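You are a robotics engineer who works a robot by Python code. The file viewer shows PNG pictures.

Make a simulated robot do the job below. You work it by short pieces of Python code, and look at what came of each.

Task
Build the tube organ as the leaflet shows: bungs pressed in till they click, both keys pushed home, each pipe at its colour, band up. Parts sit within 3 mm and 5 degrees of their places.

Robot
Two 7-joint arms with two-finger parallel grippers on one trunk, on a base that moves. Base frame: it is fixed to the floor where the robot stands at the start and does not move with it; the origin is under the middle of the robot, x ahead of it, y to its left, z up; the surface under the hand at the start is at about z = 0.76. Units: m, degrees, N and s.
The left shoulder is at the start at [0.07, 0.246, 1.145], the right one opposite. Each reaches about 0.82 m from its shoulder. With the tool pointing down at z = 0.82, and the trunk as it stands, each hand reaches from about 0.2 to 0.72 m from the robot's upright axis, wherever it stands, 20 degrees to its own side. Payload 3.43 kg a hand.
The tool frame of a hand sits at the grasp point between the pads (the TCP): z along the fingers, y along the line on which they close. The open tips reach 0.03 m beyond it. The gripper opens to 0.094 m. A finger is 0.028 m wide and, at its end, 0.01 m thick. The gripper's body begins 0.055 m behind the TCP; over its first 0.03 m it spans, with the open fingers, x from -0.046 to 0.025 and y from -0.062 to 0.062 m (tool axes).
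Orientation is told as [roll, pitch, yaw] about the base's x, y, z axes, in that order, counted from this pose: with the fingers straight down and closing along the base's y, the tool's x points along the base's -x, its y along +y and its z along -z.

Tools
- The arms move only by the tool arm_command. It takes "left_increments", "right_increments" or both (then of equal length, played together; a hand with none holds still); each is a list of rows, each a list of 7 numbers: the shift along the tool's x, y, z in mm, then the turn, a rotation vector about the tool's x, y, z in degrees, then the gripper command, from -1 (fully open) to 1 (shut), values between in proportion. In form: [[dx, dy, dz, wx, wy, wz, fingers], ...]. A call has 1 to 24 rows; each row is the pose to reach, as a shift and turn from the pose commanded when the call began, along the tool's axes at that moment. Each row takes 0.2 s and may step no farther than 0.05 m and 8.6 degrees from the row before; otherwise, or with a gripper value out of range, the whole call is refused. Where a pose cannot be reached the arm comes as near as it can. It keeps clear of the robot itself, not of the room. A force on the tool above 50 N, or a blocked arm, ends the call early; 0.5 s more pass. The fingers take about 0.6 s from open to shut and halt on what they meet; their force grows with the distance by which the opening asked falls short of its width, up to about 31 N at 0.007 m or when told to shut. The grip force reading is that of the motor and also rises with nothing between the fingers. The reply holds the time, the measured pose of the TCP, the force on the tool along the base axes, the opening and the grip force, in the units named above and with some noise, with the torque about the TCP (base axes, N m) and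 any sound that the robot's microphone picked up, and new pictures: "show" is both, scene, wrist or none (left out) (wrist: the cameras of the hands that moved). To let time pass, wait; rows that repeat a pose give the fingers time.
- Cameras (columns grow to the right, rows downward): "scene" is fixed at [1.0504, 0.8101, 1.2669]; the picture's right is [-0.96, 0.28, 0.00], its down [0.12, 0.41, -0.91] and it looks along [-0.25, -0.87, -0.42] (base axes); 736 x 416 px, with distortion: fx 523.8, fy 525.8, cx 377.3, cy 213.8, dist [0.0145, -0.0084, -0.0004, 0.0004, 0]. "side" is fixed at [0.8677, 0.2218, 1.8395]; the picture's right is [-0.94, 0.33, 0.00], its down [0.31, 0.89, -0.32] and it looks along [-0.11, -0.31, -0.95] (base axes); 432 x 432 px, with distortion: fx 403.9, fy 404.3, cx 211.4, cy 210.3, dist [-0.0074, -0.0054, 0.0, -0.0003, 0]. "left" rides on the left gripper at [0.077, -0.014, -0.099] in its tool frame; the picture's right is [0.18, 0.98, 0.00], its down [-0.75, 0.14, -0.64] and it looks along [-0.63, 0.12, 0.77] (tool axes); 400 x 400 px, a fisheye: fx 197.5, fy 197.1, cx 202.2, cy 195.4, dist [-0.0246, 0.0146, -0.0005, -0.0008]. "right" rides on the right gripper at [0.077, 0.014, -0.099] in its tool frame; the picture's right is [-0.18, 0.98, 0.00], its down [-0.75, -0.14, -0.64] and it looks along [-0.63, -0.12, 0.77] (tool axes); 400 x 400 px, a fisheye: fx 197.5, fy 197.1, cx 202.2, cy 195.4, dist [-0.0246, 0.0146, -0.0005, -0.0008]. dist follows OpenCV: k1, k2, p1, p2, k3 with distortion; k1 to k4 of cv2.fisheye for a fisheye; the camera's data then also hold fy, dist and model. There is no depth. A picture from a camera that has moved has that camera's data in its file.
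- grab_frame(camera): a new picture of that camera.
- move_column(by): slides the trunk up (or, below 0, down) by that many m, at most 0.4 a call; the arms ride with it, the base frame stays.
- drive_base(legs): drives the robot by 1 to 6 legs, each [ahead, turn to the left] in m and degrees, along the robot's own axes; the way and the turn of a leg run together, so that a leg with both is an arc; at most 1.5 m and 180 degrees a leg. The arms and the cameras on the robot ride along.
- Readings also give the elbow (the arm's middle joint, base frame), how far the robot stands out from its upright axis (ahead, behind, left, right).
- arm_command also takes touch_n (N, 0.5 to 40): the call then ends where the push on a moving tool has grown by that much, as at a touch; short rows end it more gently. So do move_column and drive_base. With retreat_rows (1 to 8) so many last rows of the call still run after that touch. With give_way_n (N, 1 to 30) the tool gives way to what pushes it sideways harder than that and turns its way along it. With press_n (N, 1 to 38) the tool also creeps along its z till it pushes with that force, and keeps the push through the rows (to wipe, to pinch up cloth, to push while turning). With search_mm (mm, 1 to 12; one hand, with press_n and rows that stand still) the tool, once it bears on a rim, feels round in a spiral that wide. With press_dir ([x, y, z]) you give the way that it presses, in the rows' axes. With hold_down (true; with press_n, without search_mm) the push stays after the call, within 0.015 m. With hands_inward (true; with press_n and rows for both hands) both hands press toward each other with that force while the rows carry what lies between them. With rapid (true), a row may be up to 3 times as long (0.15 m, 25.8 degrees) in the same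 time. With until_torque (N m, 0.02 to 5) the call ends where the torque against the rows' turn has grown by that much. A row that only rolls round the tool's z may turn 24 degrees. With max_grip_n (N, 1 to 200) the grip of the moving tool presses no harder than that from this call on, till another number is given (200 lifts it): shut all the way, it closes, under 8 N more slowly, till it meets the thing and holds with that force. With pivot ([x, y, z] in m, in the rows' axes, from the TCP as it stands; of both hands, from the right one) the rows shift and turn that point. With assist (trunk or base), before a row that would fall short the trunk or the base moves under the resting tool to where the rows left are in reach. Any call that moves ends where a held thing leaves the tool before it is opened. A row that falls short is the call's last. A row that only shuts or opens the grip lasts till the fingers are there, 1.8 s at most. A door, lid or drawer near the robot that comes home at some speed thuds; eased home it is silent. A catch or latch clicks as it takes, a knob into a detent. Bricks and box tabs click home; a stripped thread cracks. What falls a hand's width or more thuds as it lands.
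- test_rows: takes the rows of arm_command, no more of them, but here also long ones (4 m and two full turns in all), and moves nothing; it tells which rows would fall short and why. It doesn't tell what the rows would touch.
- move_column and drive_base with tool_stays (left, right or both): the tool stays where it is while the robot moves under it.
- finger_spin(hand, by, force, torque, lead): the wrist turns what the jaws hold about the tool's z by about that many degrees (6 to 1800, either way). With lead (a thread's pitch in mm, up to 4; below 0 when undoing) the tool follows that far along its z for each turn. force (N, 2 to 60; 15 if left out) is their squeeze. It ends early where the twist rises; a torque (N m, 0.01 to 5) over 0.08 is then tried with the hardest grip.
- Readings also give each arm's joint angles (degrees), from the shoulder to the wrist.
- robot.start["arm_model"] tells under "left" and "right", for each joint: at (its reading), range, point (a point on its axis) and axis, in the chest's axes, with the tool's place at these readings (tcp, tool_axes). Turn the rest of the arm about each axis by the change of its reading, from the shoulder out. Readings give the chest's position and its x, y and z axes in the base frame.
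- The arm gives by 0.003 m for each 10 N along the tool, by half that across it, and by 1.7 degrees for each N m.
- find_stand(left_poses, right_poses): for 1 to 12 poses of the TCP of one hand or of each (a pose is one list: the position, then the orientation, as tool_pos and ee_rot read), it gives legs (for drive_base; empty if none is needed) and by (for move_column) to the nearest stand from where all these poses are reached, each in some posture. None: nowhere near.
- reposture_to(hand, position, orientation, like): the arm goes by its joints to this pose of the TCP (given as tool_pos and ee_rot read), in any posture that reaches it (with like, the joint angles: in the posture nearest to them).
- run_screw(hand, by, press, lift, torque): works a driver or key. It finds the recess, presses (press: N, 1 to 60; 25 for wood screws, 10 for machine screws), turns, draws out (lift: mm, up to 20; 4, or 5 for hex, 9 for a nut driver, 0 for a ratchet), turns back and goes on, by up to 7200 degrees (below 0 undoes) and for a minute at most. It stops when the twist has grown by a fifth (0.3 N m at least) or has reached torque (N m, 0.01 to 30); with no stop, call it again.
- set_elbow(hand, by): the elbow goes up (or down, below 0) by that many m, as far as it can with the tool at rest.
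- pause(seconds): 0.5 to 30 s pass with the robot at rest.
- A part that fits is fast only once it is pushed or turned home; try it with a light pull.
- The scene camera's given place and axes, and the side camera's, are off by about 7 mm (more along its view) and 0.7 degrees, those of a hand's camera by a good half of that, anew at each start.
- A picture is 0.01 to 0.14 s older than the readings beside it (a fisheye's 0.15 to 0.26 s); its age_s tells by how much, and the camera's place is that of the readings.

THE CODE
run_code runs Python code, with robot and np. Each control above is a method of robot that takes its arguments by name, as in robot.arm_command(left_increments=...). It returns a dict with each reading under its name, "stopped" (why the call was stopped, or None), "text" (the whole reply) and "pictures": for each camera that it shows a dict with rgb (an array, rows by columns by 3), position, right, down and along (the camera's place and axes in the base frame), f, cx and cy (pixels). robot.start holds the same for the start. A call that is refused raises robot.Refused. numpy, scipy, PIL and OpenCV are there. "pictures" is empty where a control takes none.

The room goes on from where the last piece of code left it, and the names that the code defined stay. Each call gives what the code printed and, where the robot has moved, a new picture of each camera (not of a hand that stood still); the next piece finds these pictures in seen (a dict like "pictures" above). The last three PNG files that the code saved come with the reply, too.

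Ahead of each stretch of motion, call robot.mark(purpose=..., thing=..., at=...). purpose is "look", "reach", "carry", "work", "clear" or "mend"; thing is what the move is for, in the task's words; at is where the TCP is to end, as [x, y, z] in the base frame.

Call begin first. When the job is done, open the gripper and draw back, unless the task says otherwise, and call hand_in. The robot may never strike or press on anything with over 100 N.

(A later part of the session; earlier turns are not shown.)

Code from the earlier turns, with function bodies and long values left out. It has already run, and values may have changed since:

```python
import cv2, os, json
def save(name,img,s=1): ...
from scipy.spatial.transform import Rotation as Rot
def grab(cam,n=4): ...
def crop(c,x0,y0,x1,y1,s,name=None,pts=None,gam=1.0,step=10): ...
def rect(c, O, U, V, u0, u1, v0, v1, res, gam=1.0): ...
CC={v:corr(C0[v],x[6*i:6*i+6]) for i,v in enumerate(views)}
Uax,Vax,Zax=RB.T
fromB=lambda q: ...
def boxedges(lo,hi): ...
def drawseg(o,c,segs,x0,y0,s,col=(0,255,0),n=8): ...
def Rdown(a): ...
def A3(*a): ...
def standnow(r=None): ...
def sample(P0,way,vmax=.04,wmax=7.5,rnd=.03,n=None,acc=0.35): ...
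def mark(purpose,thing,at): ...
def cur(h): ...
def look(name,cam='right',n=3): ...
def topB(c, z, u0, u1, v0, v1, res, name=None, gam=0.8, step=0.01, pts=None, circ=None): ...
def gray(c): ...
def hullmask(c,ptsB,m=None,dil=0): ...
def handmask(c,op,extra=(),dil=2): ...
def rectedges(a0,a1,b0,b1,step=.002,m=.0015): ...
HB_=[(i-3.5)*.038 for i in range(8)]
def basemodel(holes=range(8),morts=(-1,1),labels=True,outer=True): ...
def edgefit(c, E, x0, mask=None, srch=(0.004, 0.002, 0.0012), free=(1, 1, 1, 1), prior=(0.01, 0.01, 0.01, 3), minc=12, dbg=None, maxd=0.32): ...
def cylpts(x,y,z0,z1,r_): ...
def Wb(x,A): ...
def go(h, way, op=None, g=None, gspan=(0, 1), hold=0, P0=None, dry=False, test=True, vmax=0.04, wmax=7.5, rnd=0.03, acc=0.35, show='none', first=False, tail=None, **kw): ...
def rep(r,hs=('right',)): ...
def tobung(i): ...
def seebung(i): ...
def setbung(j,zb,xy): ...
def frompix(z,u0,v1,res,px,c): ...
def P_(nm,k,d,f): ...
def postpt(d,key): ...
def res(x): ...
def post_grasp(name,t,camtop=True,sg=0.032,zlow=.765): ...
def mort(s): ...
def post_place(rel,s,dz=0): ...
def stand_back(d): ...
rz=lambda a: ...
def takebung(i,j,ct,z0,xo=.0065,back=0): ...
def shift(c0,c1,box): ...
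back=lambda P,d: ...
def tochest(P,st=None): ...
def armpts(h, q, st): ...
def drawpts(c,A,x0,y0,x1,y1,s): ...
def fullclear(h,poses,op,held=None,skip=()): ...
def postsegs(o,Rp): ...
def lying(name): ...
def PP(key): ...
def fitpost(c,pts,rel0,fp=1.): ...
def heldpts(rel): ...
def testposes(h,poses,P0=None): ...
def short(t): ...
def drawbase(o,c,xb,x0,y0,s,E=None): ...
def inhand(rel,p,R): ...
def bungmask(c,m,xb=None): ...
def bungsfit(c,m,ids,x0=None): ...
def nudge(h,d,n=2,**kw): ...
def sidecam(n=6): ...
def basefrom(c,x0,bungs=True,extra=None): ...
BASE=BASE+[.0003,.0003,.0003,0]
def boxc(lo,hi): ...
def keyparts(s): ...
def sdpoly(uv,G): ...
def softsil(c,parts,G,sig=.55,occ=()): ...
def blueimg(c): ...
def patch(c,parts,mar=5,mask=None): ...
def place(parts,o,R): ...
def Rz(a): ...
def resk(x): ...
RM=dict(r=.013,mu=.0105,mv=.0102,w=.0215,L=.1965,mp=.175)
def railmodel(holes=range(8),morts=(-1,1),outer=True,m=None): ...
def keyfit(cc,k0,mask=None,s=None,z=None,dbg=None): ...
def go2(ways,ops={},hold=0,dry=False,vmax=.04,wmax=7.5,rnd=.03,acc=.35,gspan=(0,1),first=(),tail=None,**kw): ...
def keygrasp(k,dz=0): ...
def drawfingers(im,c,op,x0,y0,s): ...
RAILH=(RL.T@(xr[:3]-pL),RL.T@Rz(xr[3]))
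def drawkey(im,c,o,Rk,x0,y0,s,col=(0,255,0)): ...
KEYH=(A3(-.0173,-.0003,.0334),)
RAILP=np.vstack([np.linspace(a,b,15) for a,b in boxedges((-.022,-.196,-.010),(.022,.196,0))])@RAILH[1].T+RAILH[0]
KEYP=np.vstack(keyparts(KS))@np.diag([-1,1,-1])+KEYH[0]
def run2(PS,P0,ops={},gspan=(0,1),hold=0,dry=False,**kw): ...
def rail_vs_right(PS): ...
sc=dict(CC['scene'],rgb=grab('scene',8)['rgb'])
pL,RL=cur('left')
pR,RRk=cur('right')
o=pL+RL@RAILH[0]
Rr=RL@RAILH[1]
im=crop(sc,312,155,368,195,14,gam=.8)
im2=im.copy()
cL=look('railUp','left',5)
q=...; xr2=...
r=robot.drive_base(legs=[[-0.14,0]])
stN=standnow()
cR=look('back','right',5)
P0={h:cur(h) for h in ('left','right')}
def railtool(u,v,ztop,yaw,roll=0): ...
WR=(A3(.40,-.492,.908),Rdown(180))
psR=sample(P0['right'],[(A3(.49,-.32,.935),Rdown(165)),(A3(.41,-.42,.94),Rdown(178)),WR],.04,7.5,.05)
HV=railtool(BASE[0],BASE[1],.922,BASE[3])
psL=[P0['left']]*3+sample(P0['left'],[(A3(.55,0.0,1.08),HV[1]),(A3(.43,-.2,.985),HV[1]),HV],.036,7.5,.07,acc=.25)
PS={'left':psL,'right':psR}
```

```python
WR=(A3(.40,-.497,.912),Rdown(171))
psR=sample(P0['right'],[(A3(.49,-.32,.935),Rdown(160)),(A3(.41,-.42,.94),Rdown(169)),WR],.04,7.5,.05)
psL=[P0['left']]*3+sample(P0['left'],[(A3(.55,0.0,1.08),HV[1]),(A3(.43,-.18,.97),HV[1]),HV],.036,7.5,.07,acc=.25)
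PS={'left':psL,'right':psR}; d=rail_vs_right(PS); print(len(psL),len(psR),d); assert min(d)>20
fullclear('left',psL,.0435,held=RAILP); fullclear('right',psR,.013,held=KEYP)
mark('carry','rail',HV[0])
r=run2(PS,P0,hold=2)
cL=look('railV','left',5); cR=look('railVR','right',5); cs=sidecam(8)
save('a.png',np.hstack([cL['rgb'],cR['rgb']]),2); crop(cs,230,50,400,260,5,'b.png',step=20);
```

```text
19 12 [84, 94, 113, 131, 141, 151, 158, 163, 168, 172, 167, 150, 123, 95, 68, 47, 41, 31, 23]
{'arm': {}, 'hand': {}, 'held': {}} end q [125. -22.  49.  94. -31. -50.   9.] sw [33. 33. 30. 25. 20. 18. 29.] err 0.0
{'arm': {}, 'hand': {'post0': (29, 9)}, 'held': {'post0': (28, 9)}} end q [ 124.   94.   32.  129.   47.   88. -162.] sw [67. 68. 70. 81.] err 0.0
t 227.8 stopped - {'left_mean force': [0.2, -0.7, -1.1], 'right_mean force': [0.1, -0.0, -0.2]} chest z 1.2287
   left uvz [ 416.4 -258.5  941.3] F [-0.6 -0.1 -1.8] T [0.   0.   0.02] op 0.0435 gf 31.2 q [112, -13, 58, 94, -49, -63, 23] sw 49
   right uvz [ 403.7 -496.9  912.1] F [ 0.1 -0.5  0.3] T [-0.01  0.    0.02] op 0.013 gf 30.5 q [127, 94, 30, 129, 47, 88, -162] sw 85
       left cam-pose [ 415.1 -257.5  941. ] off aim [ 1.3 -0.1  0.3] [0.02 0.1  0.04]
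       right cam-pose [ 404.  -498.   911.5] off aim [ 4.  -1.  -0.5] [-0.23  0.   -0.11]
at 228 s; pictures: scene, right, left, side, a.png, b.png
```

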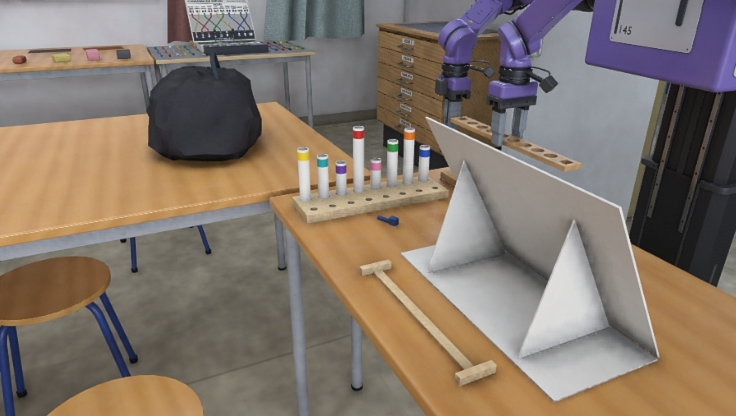

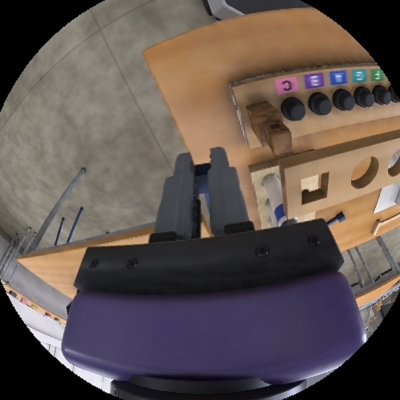

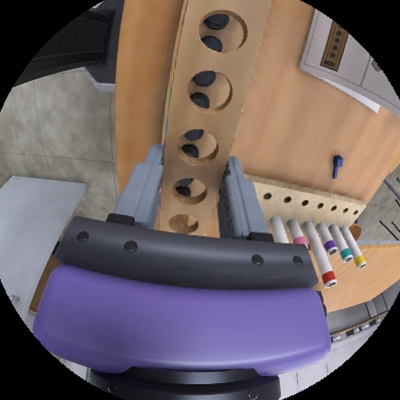

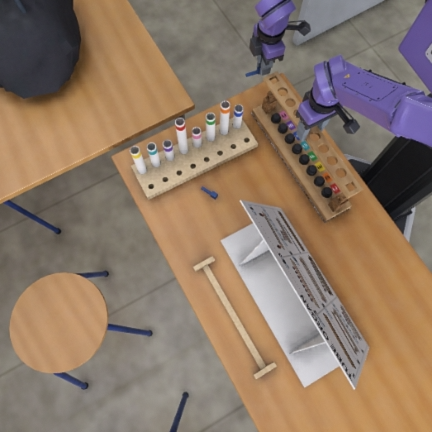

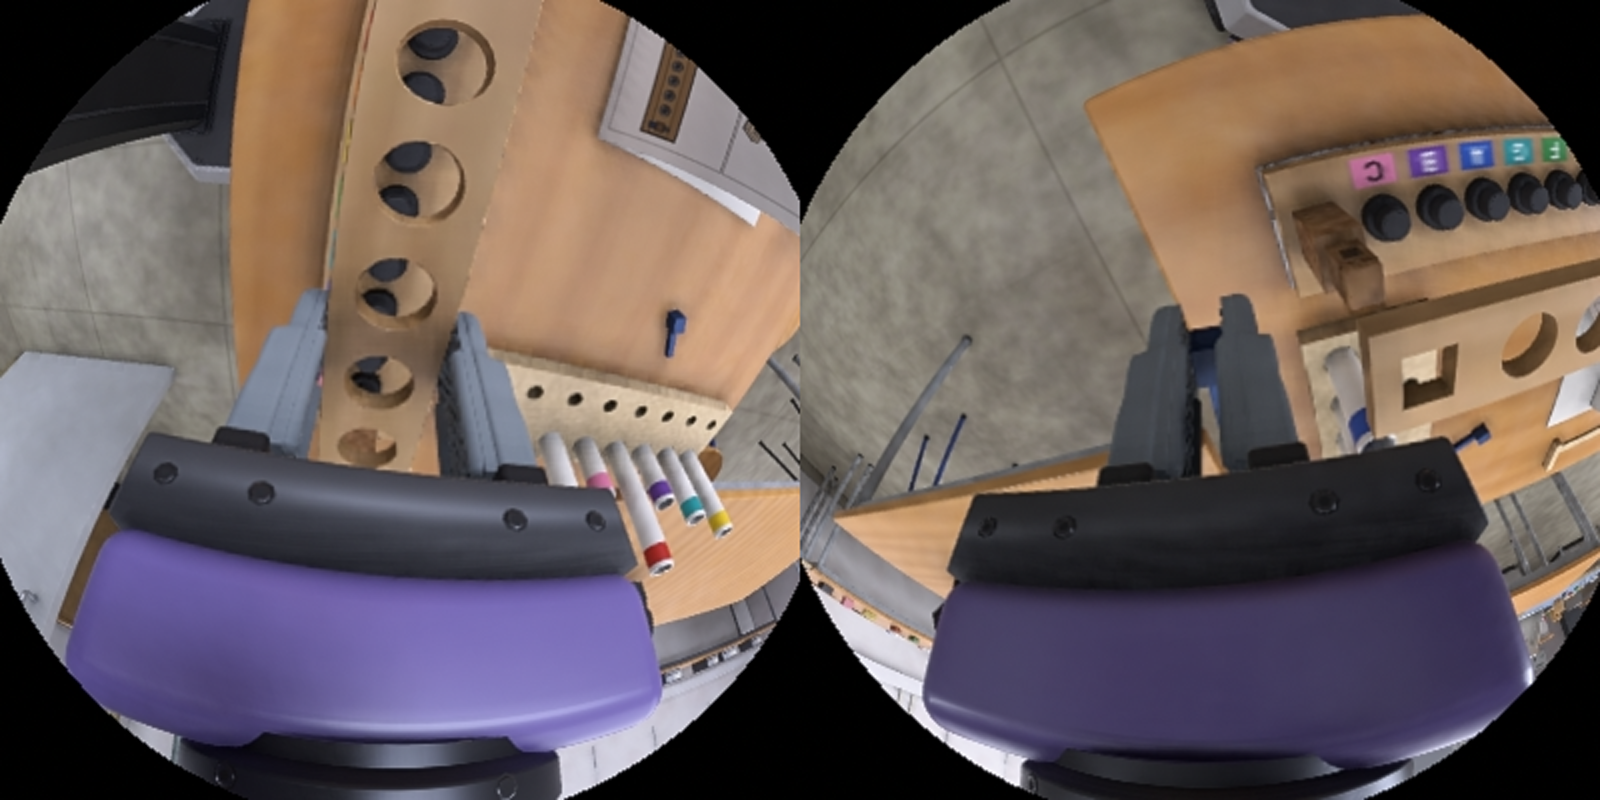

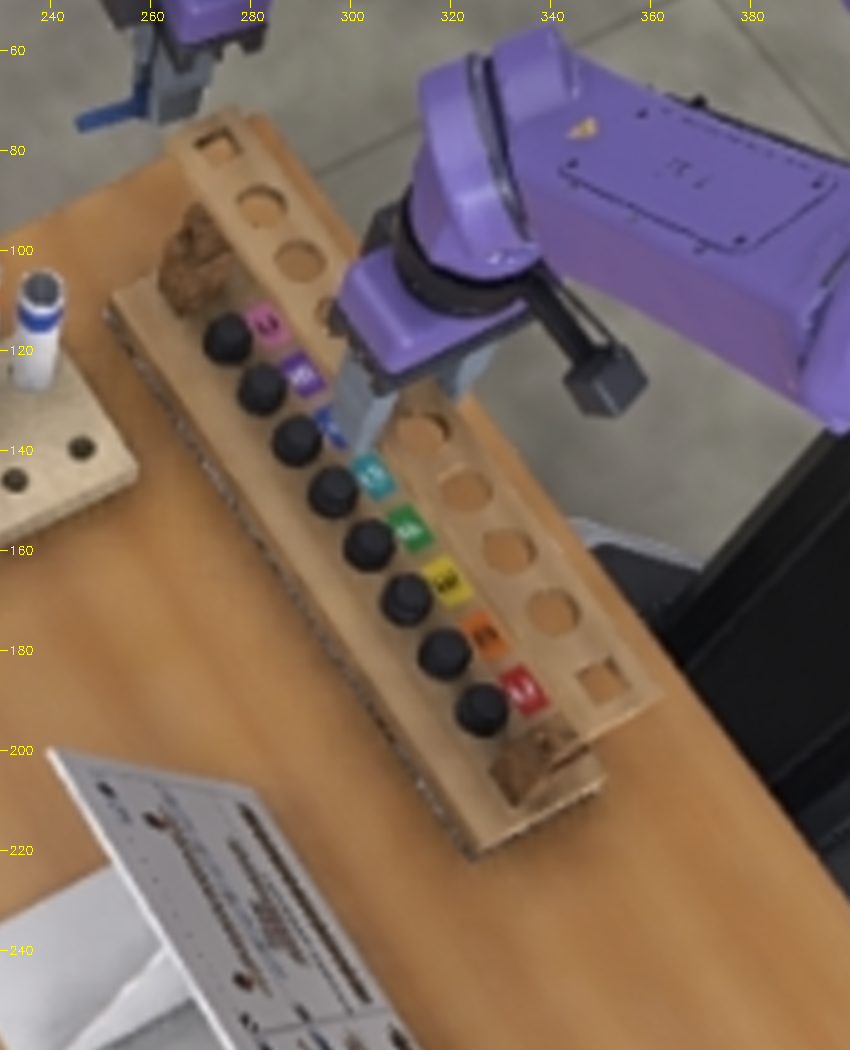

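```python
RM.update(w=.0218,L=.195,mv=.0097,r=.013)
def railmask(c,x,dil=1):
    P=np.vstack([np.linspace(a,b,30) for a,b in boxedges((-.022,-.196,-.010),(.022,.196,0))])@Rz(x[3]).T+x[:3]
    m=np.zeros(c['rgb'].shape[:2],np.uint8)
    for v0 in np.arange(-.196,.19,.0196):
        m=hullmask(c,boxc((-.022,v0,-.010),(.022,v0+.0196,0))@Rz(x[3]).T+x[:3],m)
    return cv2.dilate(m,np.ones((2*dil+1,2*dil+1),np.uint8))
def postmask(c,m=None):
    for s in (-1,1):
        o=mort(s); m=hullmask(c,boxc((-.016,-.014,0),(.016,.014,.05))+o,m); m=hullmask(c,boxc((-.0105,-.01,.05),(.0105,.01,.082))+o,m)
    return m
def railnow(): p,R=cur('left'); Rr=R@RAILH[1]; return np.r_[p+R@RAILH[0],np.degrees(np.arctan2(Rr[1,0],Rr[0,0]))]
x0=railnow(); print('by left arm',(x0*[1000,1000,1000,1]).round(2))
mR=handmask(cR,.013)
xrR,q,_=edgefit(cR,railmodel(),x0,mR,srch=(.005,.003,.0015),free=(1,1,1,1),prior=(.02,.02,.02,1),minc=6,dbg=('a.png',220,60,400,240,6)); print('rail R',(xrR*[1000,1000,1000,1]).round(2),q,(Wb(xrR,np.array([0,-.175]))*1000).round(1))
m=np.maximum(postmask(cR,mR.copy()),railmask(cR,xrR))
xbR,q,_=edgefit(cR,basemodel(holes=[],morts=[]),BASE,bungmask(cR,m.copy()),srch=(.005,.003,.002),free=(1,1,1,1),prior=(.02,.02,.02,1),minc=8); print('base R',(xbR*[1000,1000,1000,1]).round(2),q,(Wb(xbR,np.array([0,-.175]))*1000).round(1))
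xb2=bungsfit(cR,m,range(5),xbR); print('bungs R',(xb2[0]*[1000,1000,1000,1]).round(2),xb2[1:],(Wb(xb2[0],np.array([0,-.175]))*1000).round(1))
im=crop(cR,235,90,305,170,12,gam=.6); im2=im.copy(); drawseg(im2,cR,postsegs(Wb(xbR,np.array([0,-.175])),Rz(xbR[3])),235,90,12); save('b.png',np.hstack([im,im2]))
# side camera
ms=np.zeros((432,432),np.uint8); cv2.fillConvexPoly(ms,np.array([[294,104],[312,60],[431,60],[431,140],[350,136],[322,132],[303,142],[295,130]]),1)
xrS,q,_=edgefit(cs,railmodel(outer=False),x0,ms,srch=(.006,.004,.003),free=(1,1,0,1),prior=(.02,.02,.02,5),maxd=2,minc=4,dbg=('c.png',250,60,380,220,6)); print('rail S',(xrS*[1000,1000,1000,1]).round(2),q)
xbS,q=basefrom(cs,BASE,extra=np.maximum(postmask(cs,ms.copy()),railmask(cs,xrS))); print('base S',(xbS*[1000,1000,1000,1]).round(2),q)
```

```text
by left arm [ 415.56 -256.04  922.26   -0.35]
rail R [ 419.82 -254.83  921.14   -0.32] (129, 0.25) [ 418.8 -429.8  921.1]
base R [ 415.41 -257.22  783.98   -0.27] (183, 0.18) [ 414.6 -432.2  784. ]
bungs R [ 415.69 -256.54  784.17   -0.33] (282, np.float64(0.33)) [ 414.7 -431.5  784.2]
rail S [ 416.98 -255.35  922.26   -0.21] (229, 0.13)
base S [ 415.01 -254.93  783.18   -0.36] (142, 0.09)
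at 228 s; pictures: a.png, b.png, c.png
```

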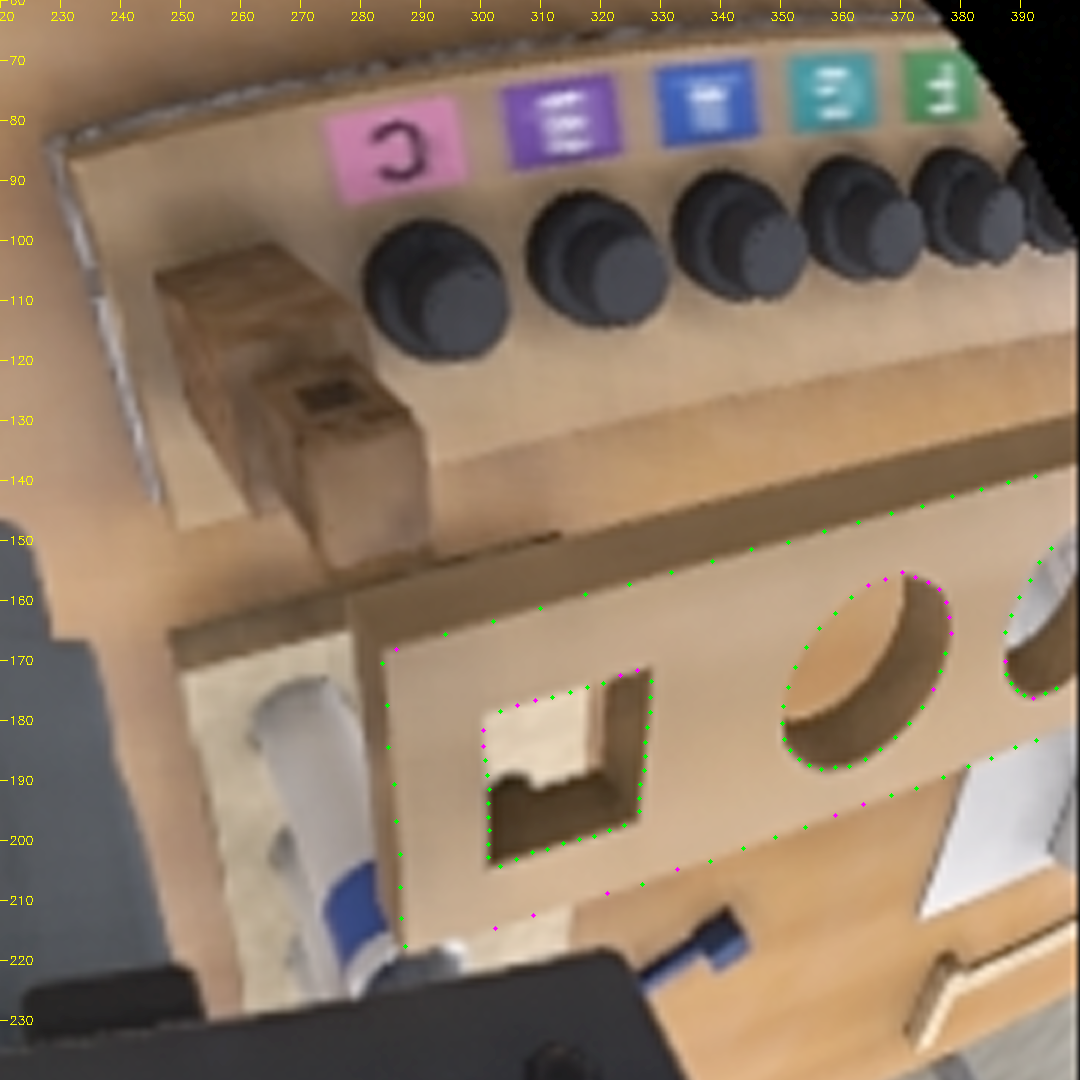

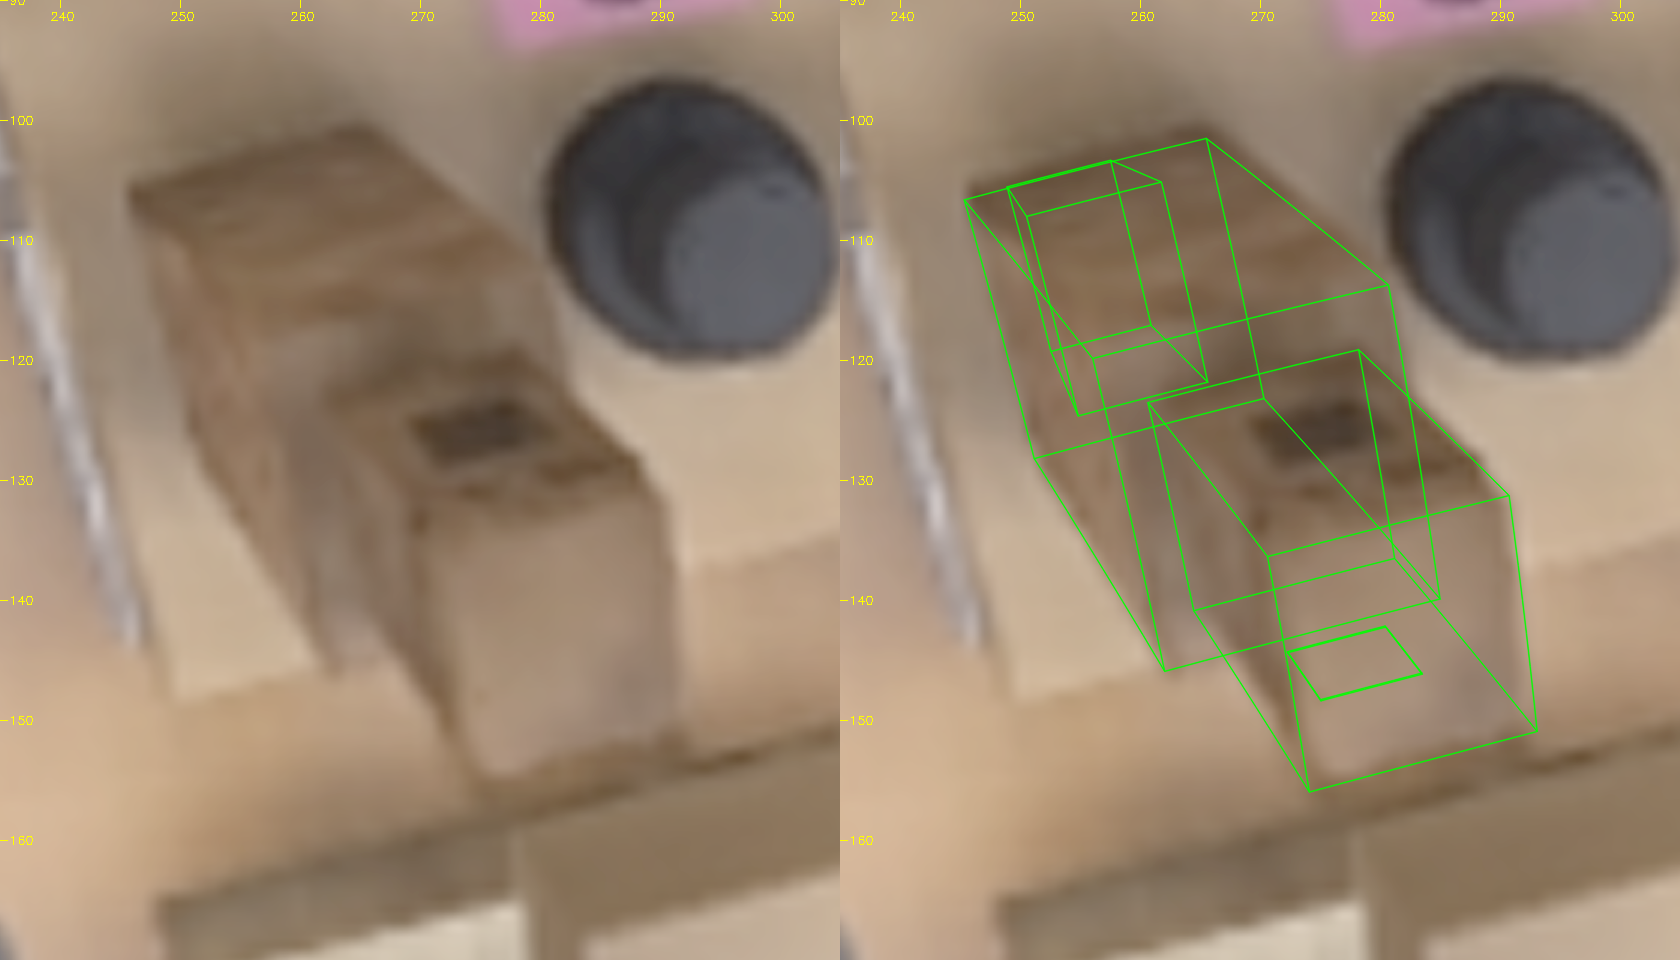

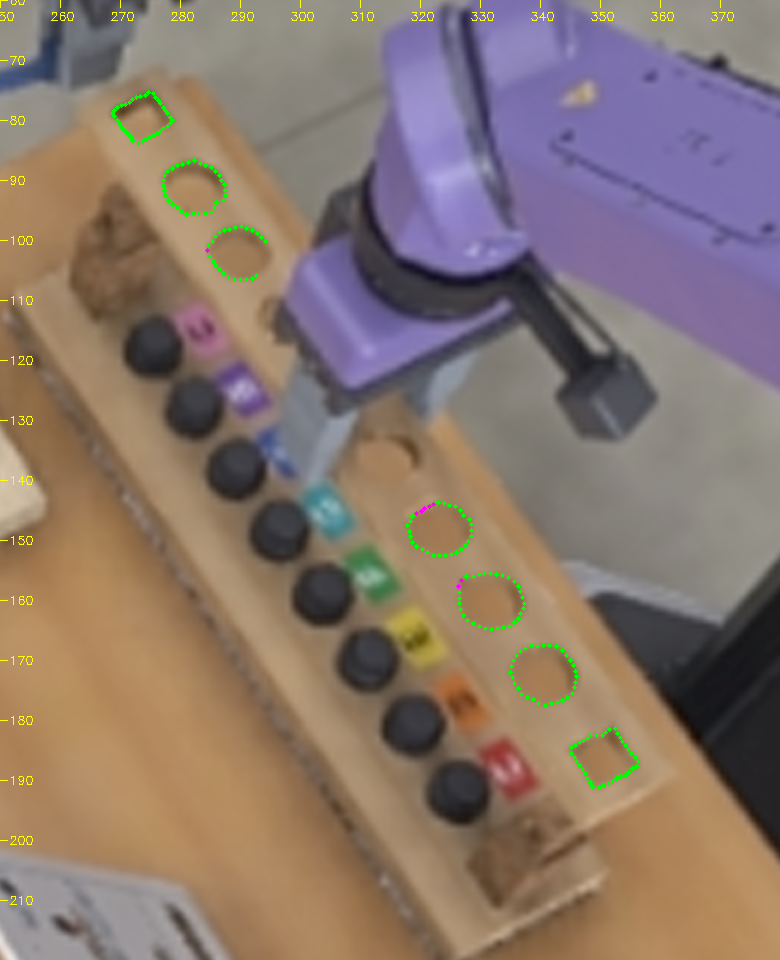

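```python
P=cur('left'); T=(P[0]+[-.0025,-.0005,-.043],Rz(-.1)@P[1])
mark('carry','rail',T[0])
r=go('left',[(P[0]+[-.0025,-.0005,-.02],T[1]),T],vmax=.012,hold=2,rnd=.01)
cL=look('railV2','left',5); cR=look('railVR2','right',5); cs=sidecam(8)
save('a.png',np.hstack([cL['rgb'],cR['rgb']]),2); crop(cs,230,50,400,260,5,'b.png',step=20);
```

```text
t 229.5 stopped - {'left_mean force': [0.5, -0.5, -1.1]} chest z 1.2272
   left uvz [ 412.2 -258.7  899.6] F [-0.2 -0.1 -0.1] T [-0.01  0.01  0.04] op 0.0435 gf 30.9 q [108, -16, 54, 92, -53, -59, 23] sw 49
      cam-pose [ 411.3 -258.7  899.3] off aim [-1.3 -0.6  1.3] [-0.08  0.13  0.13]
at 230 s; pictures: scene, left, side, a.png, b.png
```

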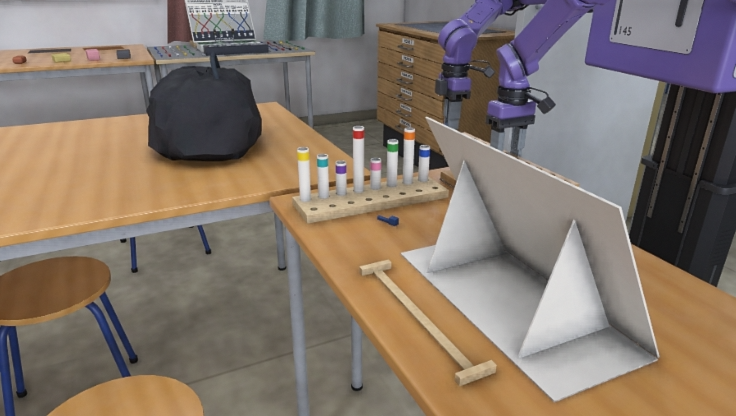

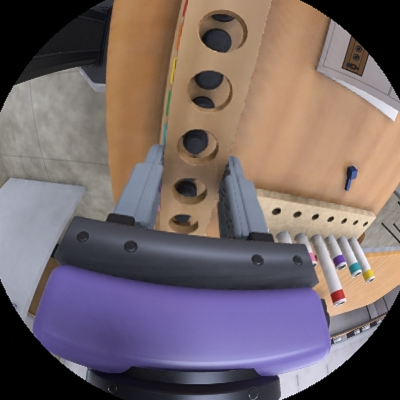

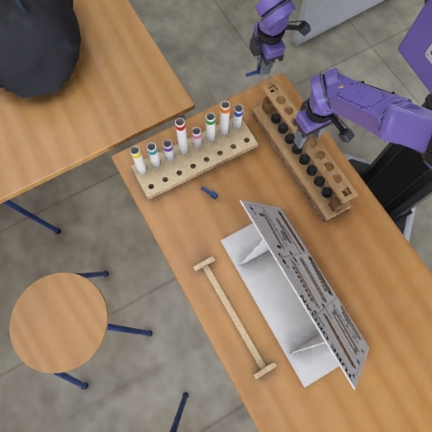

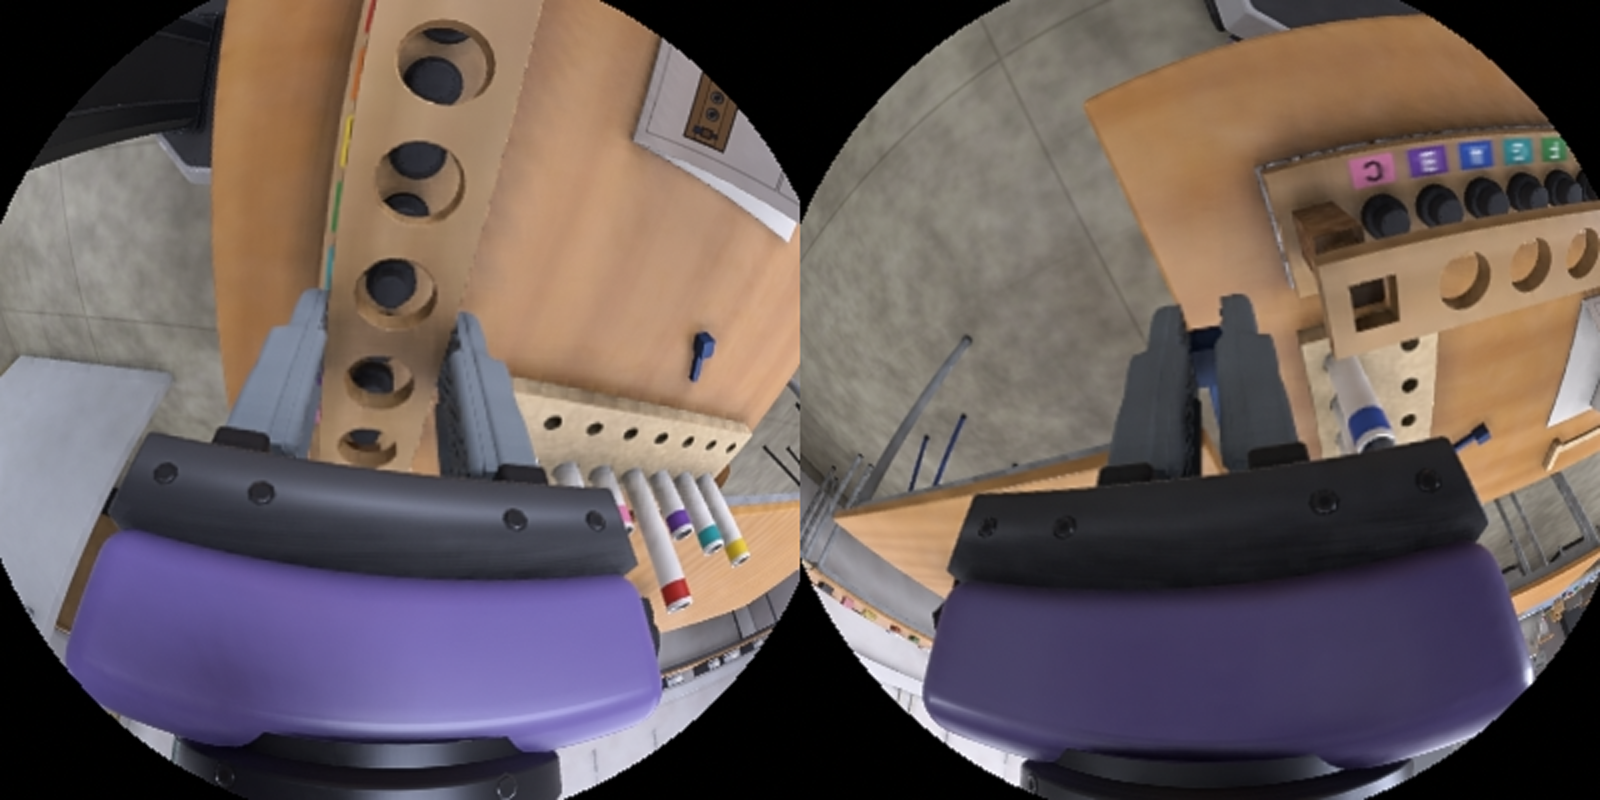

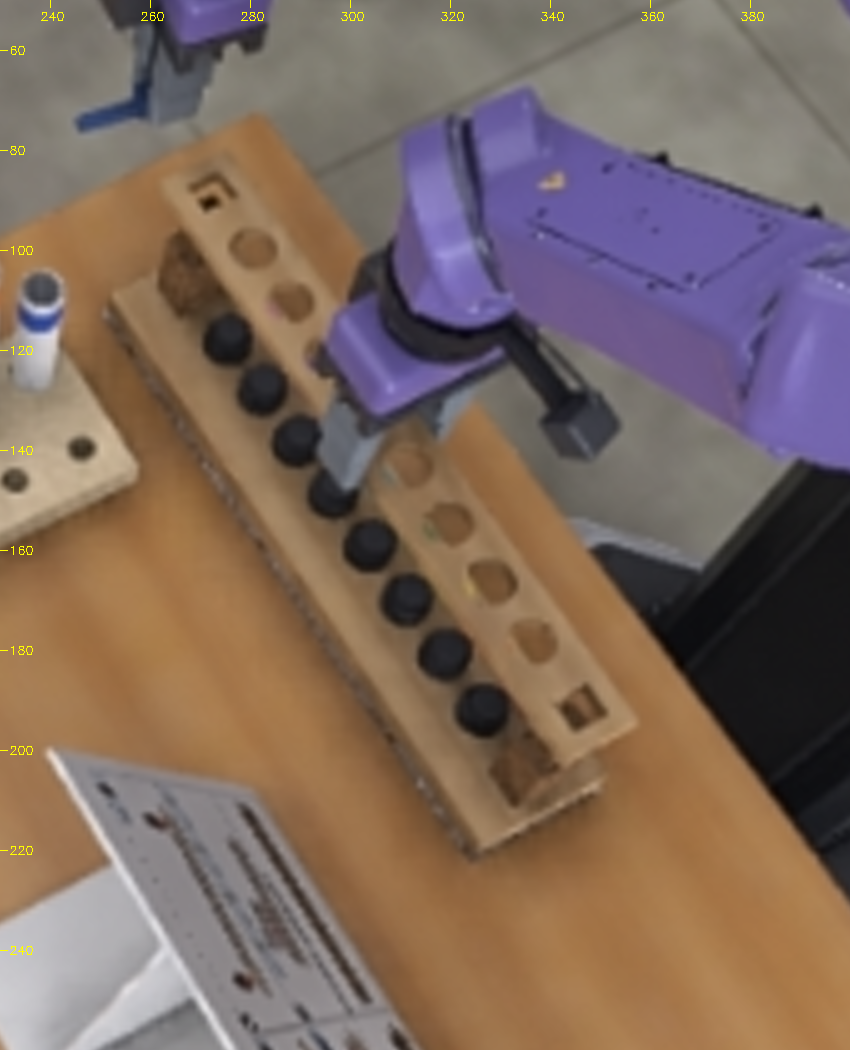

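```python
f4=lambda x:(np.asarray(x)*[1000,1000,1000,1][:len(x)]).round(2)
x0=railnow(); print('by left arm',f4(x0))
mR=handmask(cR,.013)
xrR,q,_=edgefit(cR,railmodel(),x0+[.003,0,0,0],mR,srch=(.004,.002,.0015),free=(1,1,1,1),prior=(.02,.02,.02,1),minc=6,dbg=('a.png',235,85,400,200,7)); print('rail R',f4(xrR),q,f4(Wb(xrR,np.array([0,-.175]))))
m=np.maximum(postmask(cR,mR.copy()),railmask(cR,xrR))
xbR2,q,_=edgefit(cR,basemodel(holes=[],morts=[]),xbR,bungmask(cR,m.copy()),srch=(.003,.002),free=(1,1,1,1),prior=(.02,.02,.02,1),minc=8); print('base R',f4(xbR2),q,f4(Wb(xbR2,np.array([0,-.175]))))
# post top from the previous picture
cP=CC['railVR']
E=np.array(rectedges(-.0088,.0088,-.008,.008,.001))
xt,q,_=edgefit(cP,E,np.r_[.4135,-.4315,.864,-.3],None,srch=(.002,.0012),free=(1,1,0,0),minc=4); print('tenon top',f4(xt),q)
topB(cP,.864,.395,.435,-.452,-.412,.00006,name='b.png',step=.005,pts=Wb(xt,E[:,:2]))
ms=np.zeros((432,432),np.uint8); cv2.fillConvexPoly(ms,np.array([[292,114],[308,70],[431,60],[431,150],[350,145],[320,140],[300,150],[292,142]]),1)
xrS,q,_=edgefit(cs,railmodel(outer=False),x0,ms,srch=(.005,.003),free=(1,1,0,1),prior=(.02,.02,.02,5),maxd=2,minc=4); print('rail S',f4(xrS),q,'base S',f4(xbS))
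xbs,n_,e_=bungsfit(cs,np.maximum(postmask(cs,ms.copy()),railmask(cs,xrS)),range(8),xbS); print('bungs S',f4(xbs),n_,e_)
# left camera: bungs through the holes
mL=np.ones((400,400),np.uint8)
for j in range(8):
    hj=Wb(x0,np.array([0,HB_[j]])); a=hullmask(cL,cylpts(hj[0],hj[1],hj[2],hj[2],.0118)); b=hullmask(cL,cylpts(hj[0],hj[1],hj[2]-.01,hj[2]-.01,.0118)); mL[(a&b)>0]=0
xbl,n_,e_=bungsfit(cL,np.maximum(mL,handmask(cL,.0435)),range(8),BASE); print('bungs L',f4(xbl),n_,e_)
im=crop(cL,150,0,270,240,4,gam=.6)
for j in range(8):
    hj=Wb(xbl,np.array([0,HB_[j]]))
    for r_,z_ in ((.014,.009),(.009,.021)):
        pp=cylpts(hj[0],hj[1],hj[2]+z_,0,r_)[:24]; drawseg(im,cL,[(fromB(a),fromB(b)) for a,b in zip(pp,pp[1:])],150,0,4,n=2)
save('c.png',im)
```

```text
by left arm [ 411.71 -257.21  880.53   -0.32]
rail R [ 414.95 -258.04  879.48   -0.26] (186, 0.2) [ 414.16 -433.04  879.48]
base R [ 415.41 -256.23  783.54   -0.25] (152, 0.17) [ 414.64 -431.22  783.54]
tenon top [ 414.88 -431.48  864.     -0.3 ] (48, 0.54)
rail S [ 413.4  -256.32  880.53   -0.24] (214, 0.1) base S [ 415.01 -254.93  783.18   -0.36]
bungs S [ 414.79 -254.82  784.26   -0.41] 371 0.24
bungs L [ 413.26 -256.02  783.13   -0.5 ] 182 0.49
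at 230 s; pictures: a.png, b.png, c.png
```

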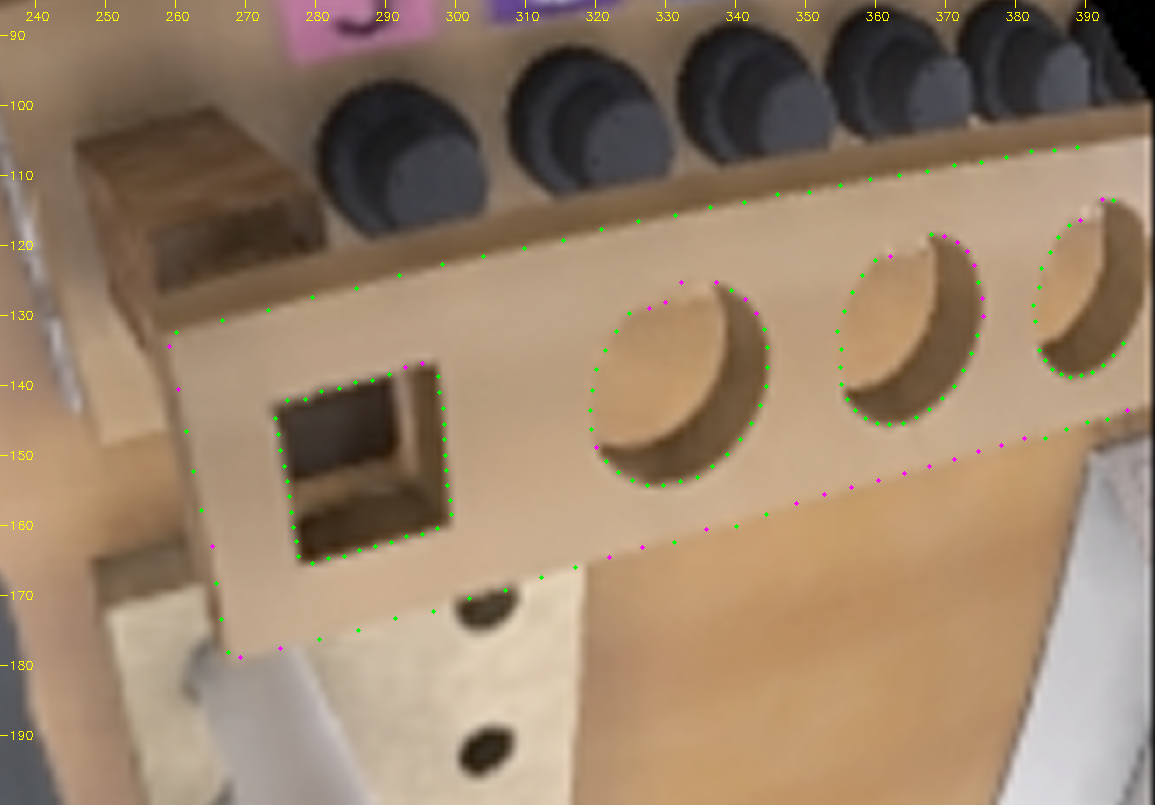

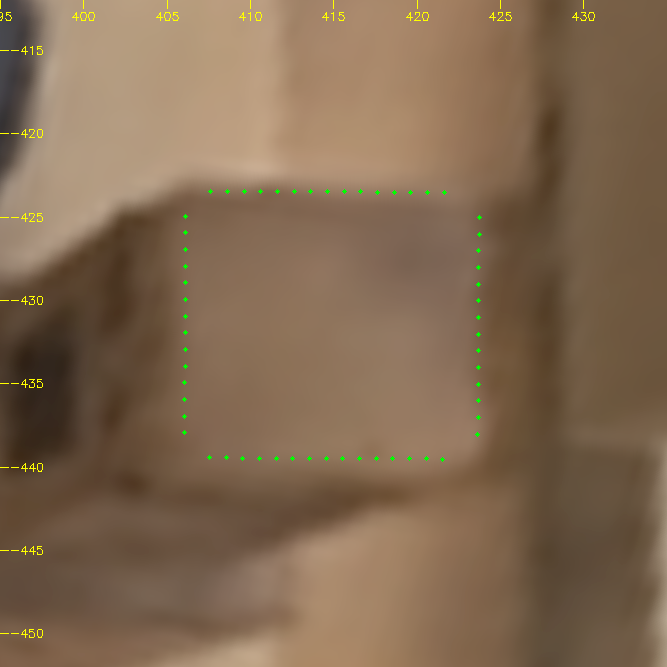

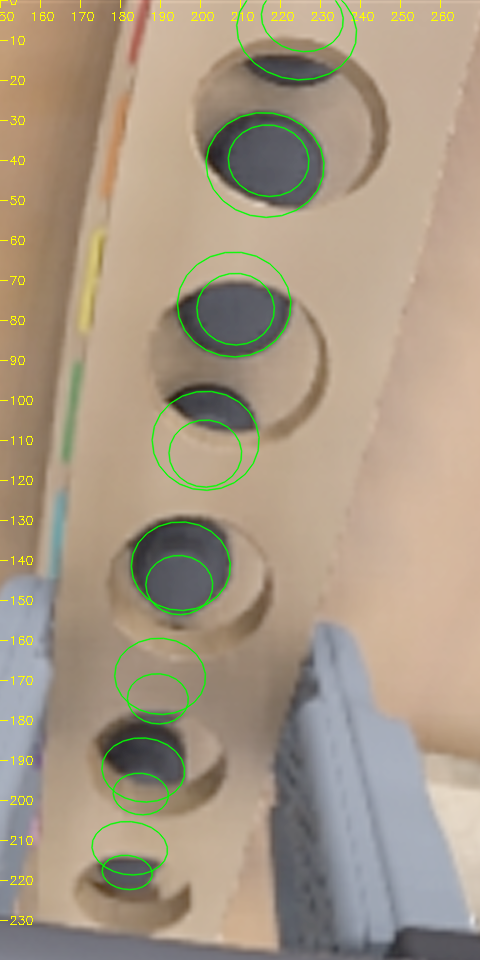

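```python
P=cur('left'); Rn=Rz(-.12)@P[1]; c_=A3(.0012,.0014,0)
mark('carry','rail',P[0]+c_+[0,0,-.037])
r=go('left',[(P[0]+c_+[0,0,-.002],Rn),(P[0]+c_+[0,0,-.040],Rn)],vmax=.004,rnd=.001,acc=.5,touch_n=5)
r=robot.pause(seconds=.5); rep(r,('left',))
cL=look('railV3','left',5); cR=look('railVR3','right',5); cs=sidecam(8)
save('a.png',np.hstack([cL['rgb'],cR['rgb']]),2); crop(cs,230,50,400,260,5,'b.png',step=20);
```

```text
t 232.5 stopped stopped in row 12 (left hand): the force on the tool changed by as much as was asked; the commanded pose now l {} chest z 1.2289
   left uvz [ 413.7 -258.   863.3] F [ 0.6  1.  -0.9] T [ 0.   -0.04  0.09] op 0.0435 gf 31.2 q [99, -15, 54, 88, -61, -61, 25] sw 56
      cam-pose [ 413.8 -257.7  863. ] off aim [ 1.4 -0.4  3.7] [ 0.03 -0.07 -0.3 ]
t 233.0 stopped - {'left_mean force': [0.2, 0.8, 1.1]} chest z 1.229
   left uvz [ 413.6 -258.5  863.5] F [ 0.   0.3 -0.2] T [-0.03 -0.09  0.06] op 0.0435 gf 31.2 q [99, -15, 54, 88, -61, -61, 25] sw 55
at 233 s; pictures: scene, left, side, a.png, b.png
```

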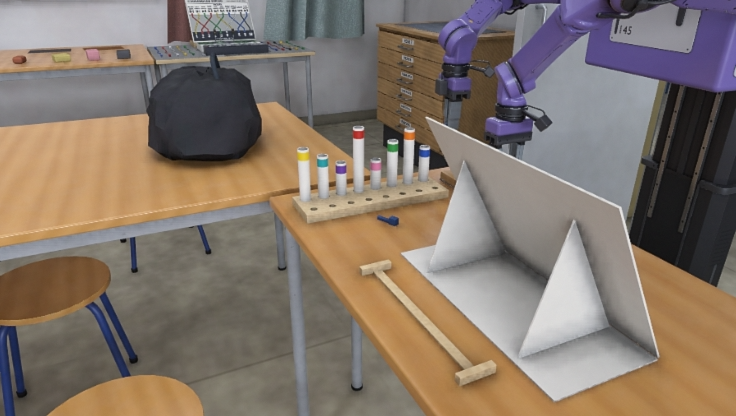

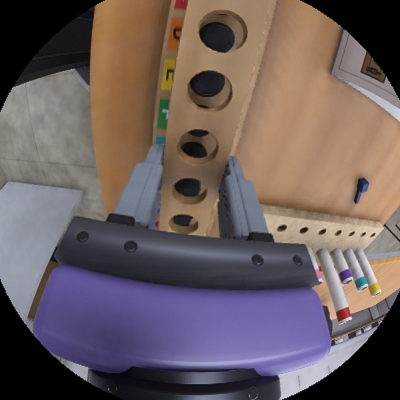

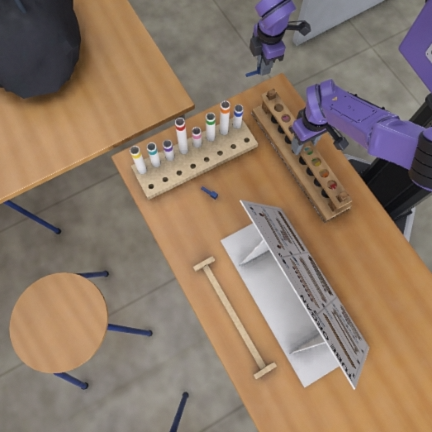

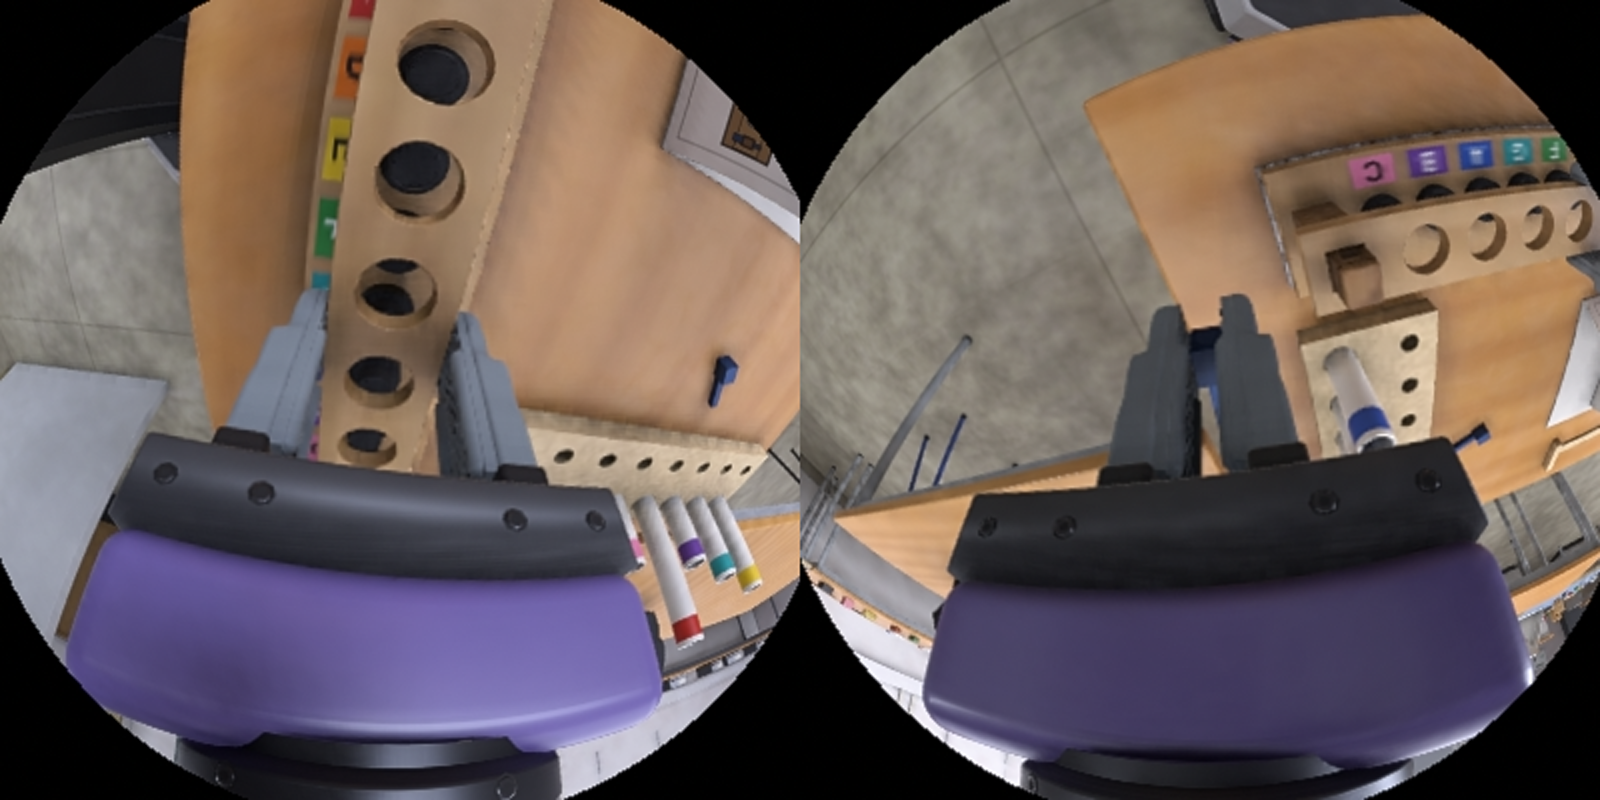

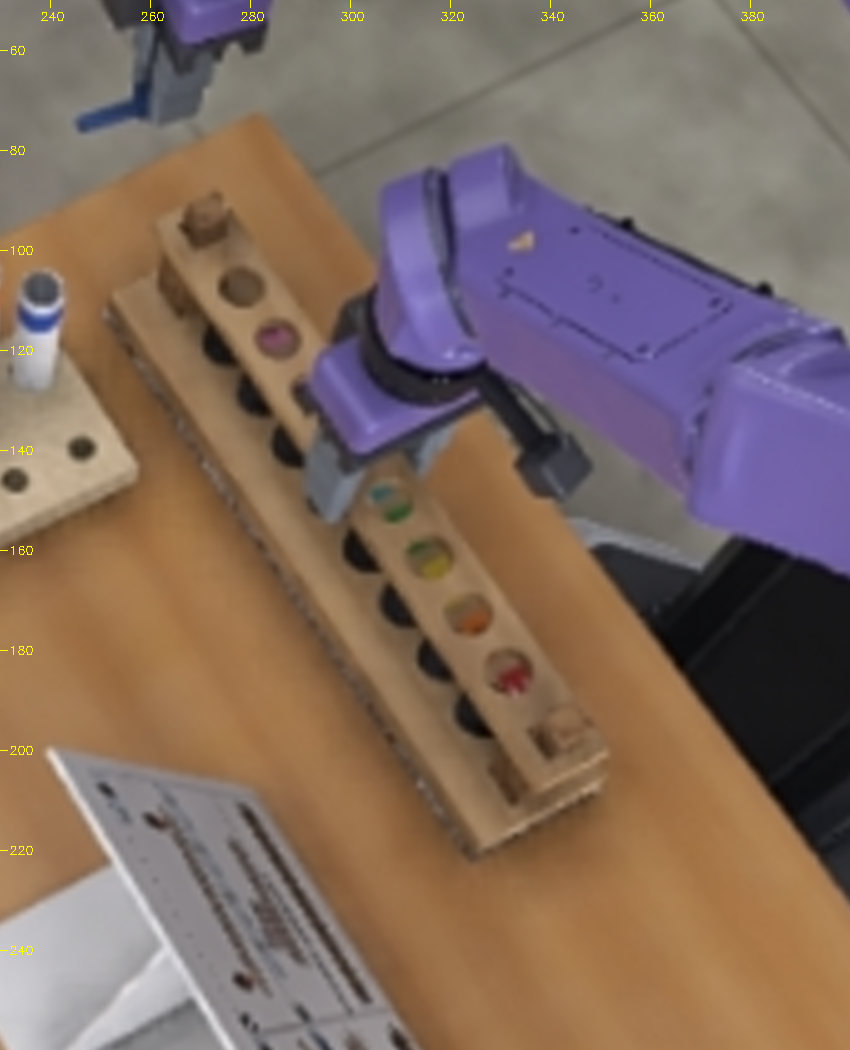

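```python
mark('work','rail',cur('left')[0])
r=robot.arm_command(left_increments=[[0,0,0,0,0,0,1.]]*4,press_n=16,hold_down=True,show='none'); rep(r,('left','right')); print(r['text'][-400:] if r['stopped'] else '')
cR=look('railVR4','right',6); cs=sidecam(8)
x0=railnow(); print('by left arm',f4(x0))
mR=handmask(cR,.013); mm=hullmask(cR,boxc((-.0115,-.011,.06),(.0115,.011,.083))+Wb(xbR2,np.array([0,-.175])),mR.copy())
xrR,q,_=edgefit(cR,railmodel(morts=[]),np.r_[xbR2[:2],.8435,-.3],mm,srch=(.003,.002,.0015),free=(1,1,1,1),prior=(.02,.02,.02,1),minc=6); print('rail R',f4(xrR),q,f4(Wb(xrR,np.array([0,-.175]))))
m=np.maximum(postmask(cR,mR.copy()),railmask(cR,xrR))
xbR3,q,_=edgefit(cR,basemodel(holes=[],morts=[]),xbR,bungmask(cR,m.copy()),srch=(.003,.002),free=(1,1,1,1),prior=(.02,.02,.02,1),minc=8); print('base R',f4(xbR3),q)
crop(cR,240,90,310,165,14,'a.png',gam=.7)
# the tenon's front face, straightened
def faceview(c,u,v0,v1,z0,z1,res,gam=.7,step=.005):
    o=rect(c,fromB(A3(u,0,0)),-Vax,-A3(0,0,1),-v1,-v0,-z1,-z0,res,gam).copy()
    for y in np.arange(np.ceil(v0/step)*step,v1,step):
        k=int(round((v1-y)/res)); cv2.line(o,(k,0),(k,8),(255,255,0),1); cv2.putText(o,'%d'%round(y*1000),(k-16,20),0,.4,(255,255,0),1)
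    for z in np.arange(np.ceil(z0/step)*step,z1,step):
        k=int(round((z1-z)/res)); cv2.line(o,(0,k),(8,k),(255,255,0),1); cv2.putText(o,'%d'%round(z*1000),(9,k+4),0,.4,(255,255,0),1)
    return o
save('b.png',np.hstack([faceview(CC['railVR'],.4146-.0100,-.448,-.415,.828,.868,.00005),faceview(cR,.4146-.0100,-.448,-.415,.828,.868,.00005)]))
```

```text
t 234.1 stopped - {'left_mean force': [0.9, 3.0, 11.2], 'left_still pressing with': 16, 'right_mean force': [-0.2, 0.1, 0.2]} chest z 1.2289
   left uvz [ 413.5 -258.1  863.2] F [ 0.7  5.  15.1] T [ 0.08 -0.11  0.06] op 0.0435 gf 31.1 q [99, -16, 53, 88, -61, -61, 25] sw 55
   right uvz [ 403.3 -495.3  913.4] F [ 0.1  0.4 -0.3] T [-0.   -0.02  0.04] op 0.013 gf 30.9 q [127, 94, 29, 129, 47, 88, -162] sw 85

by left arm [ 413.95 -255.71  843.69   -0.72]
rail R [ 414.43 -257.47  843.     -0.4 ] (187, 0.23) [ 413.22 -432.47  843.  ]
base R [ 413.7  -257.69  784.53   -0.17] (158, 0.2)
at 234 s; pictures: scene, side, a.png, b.png
```

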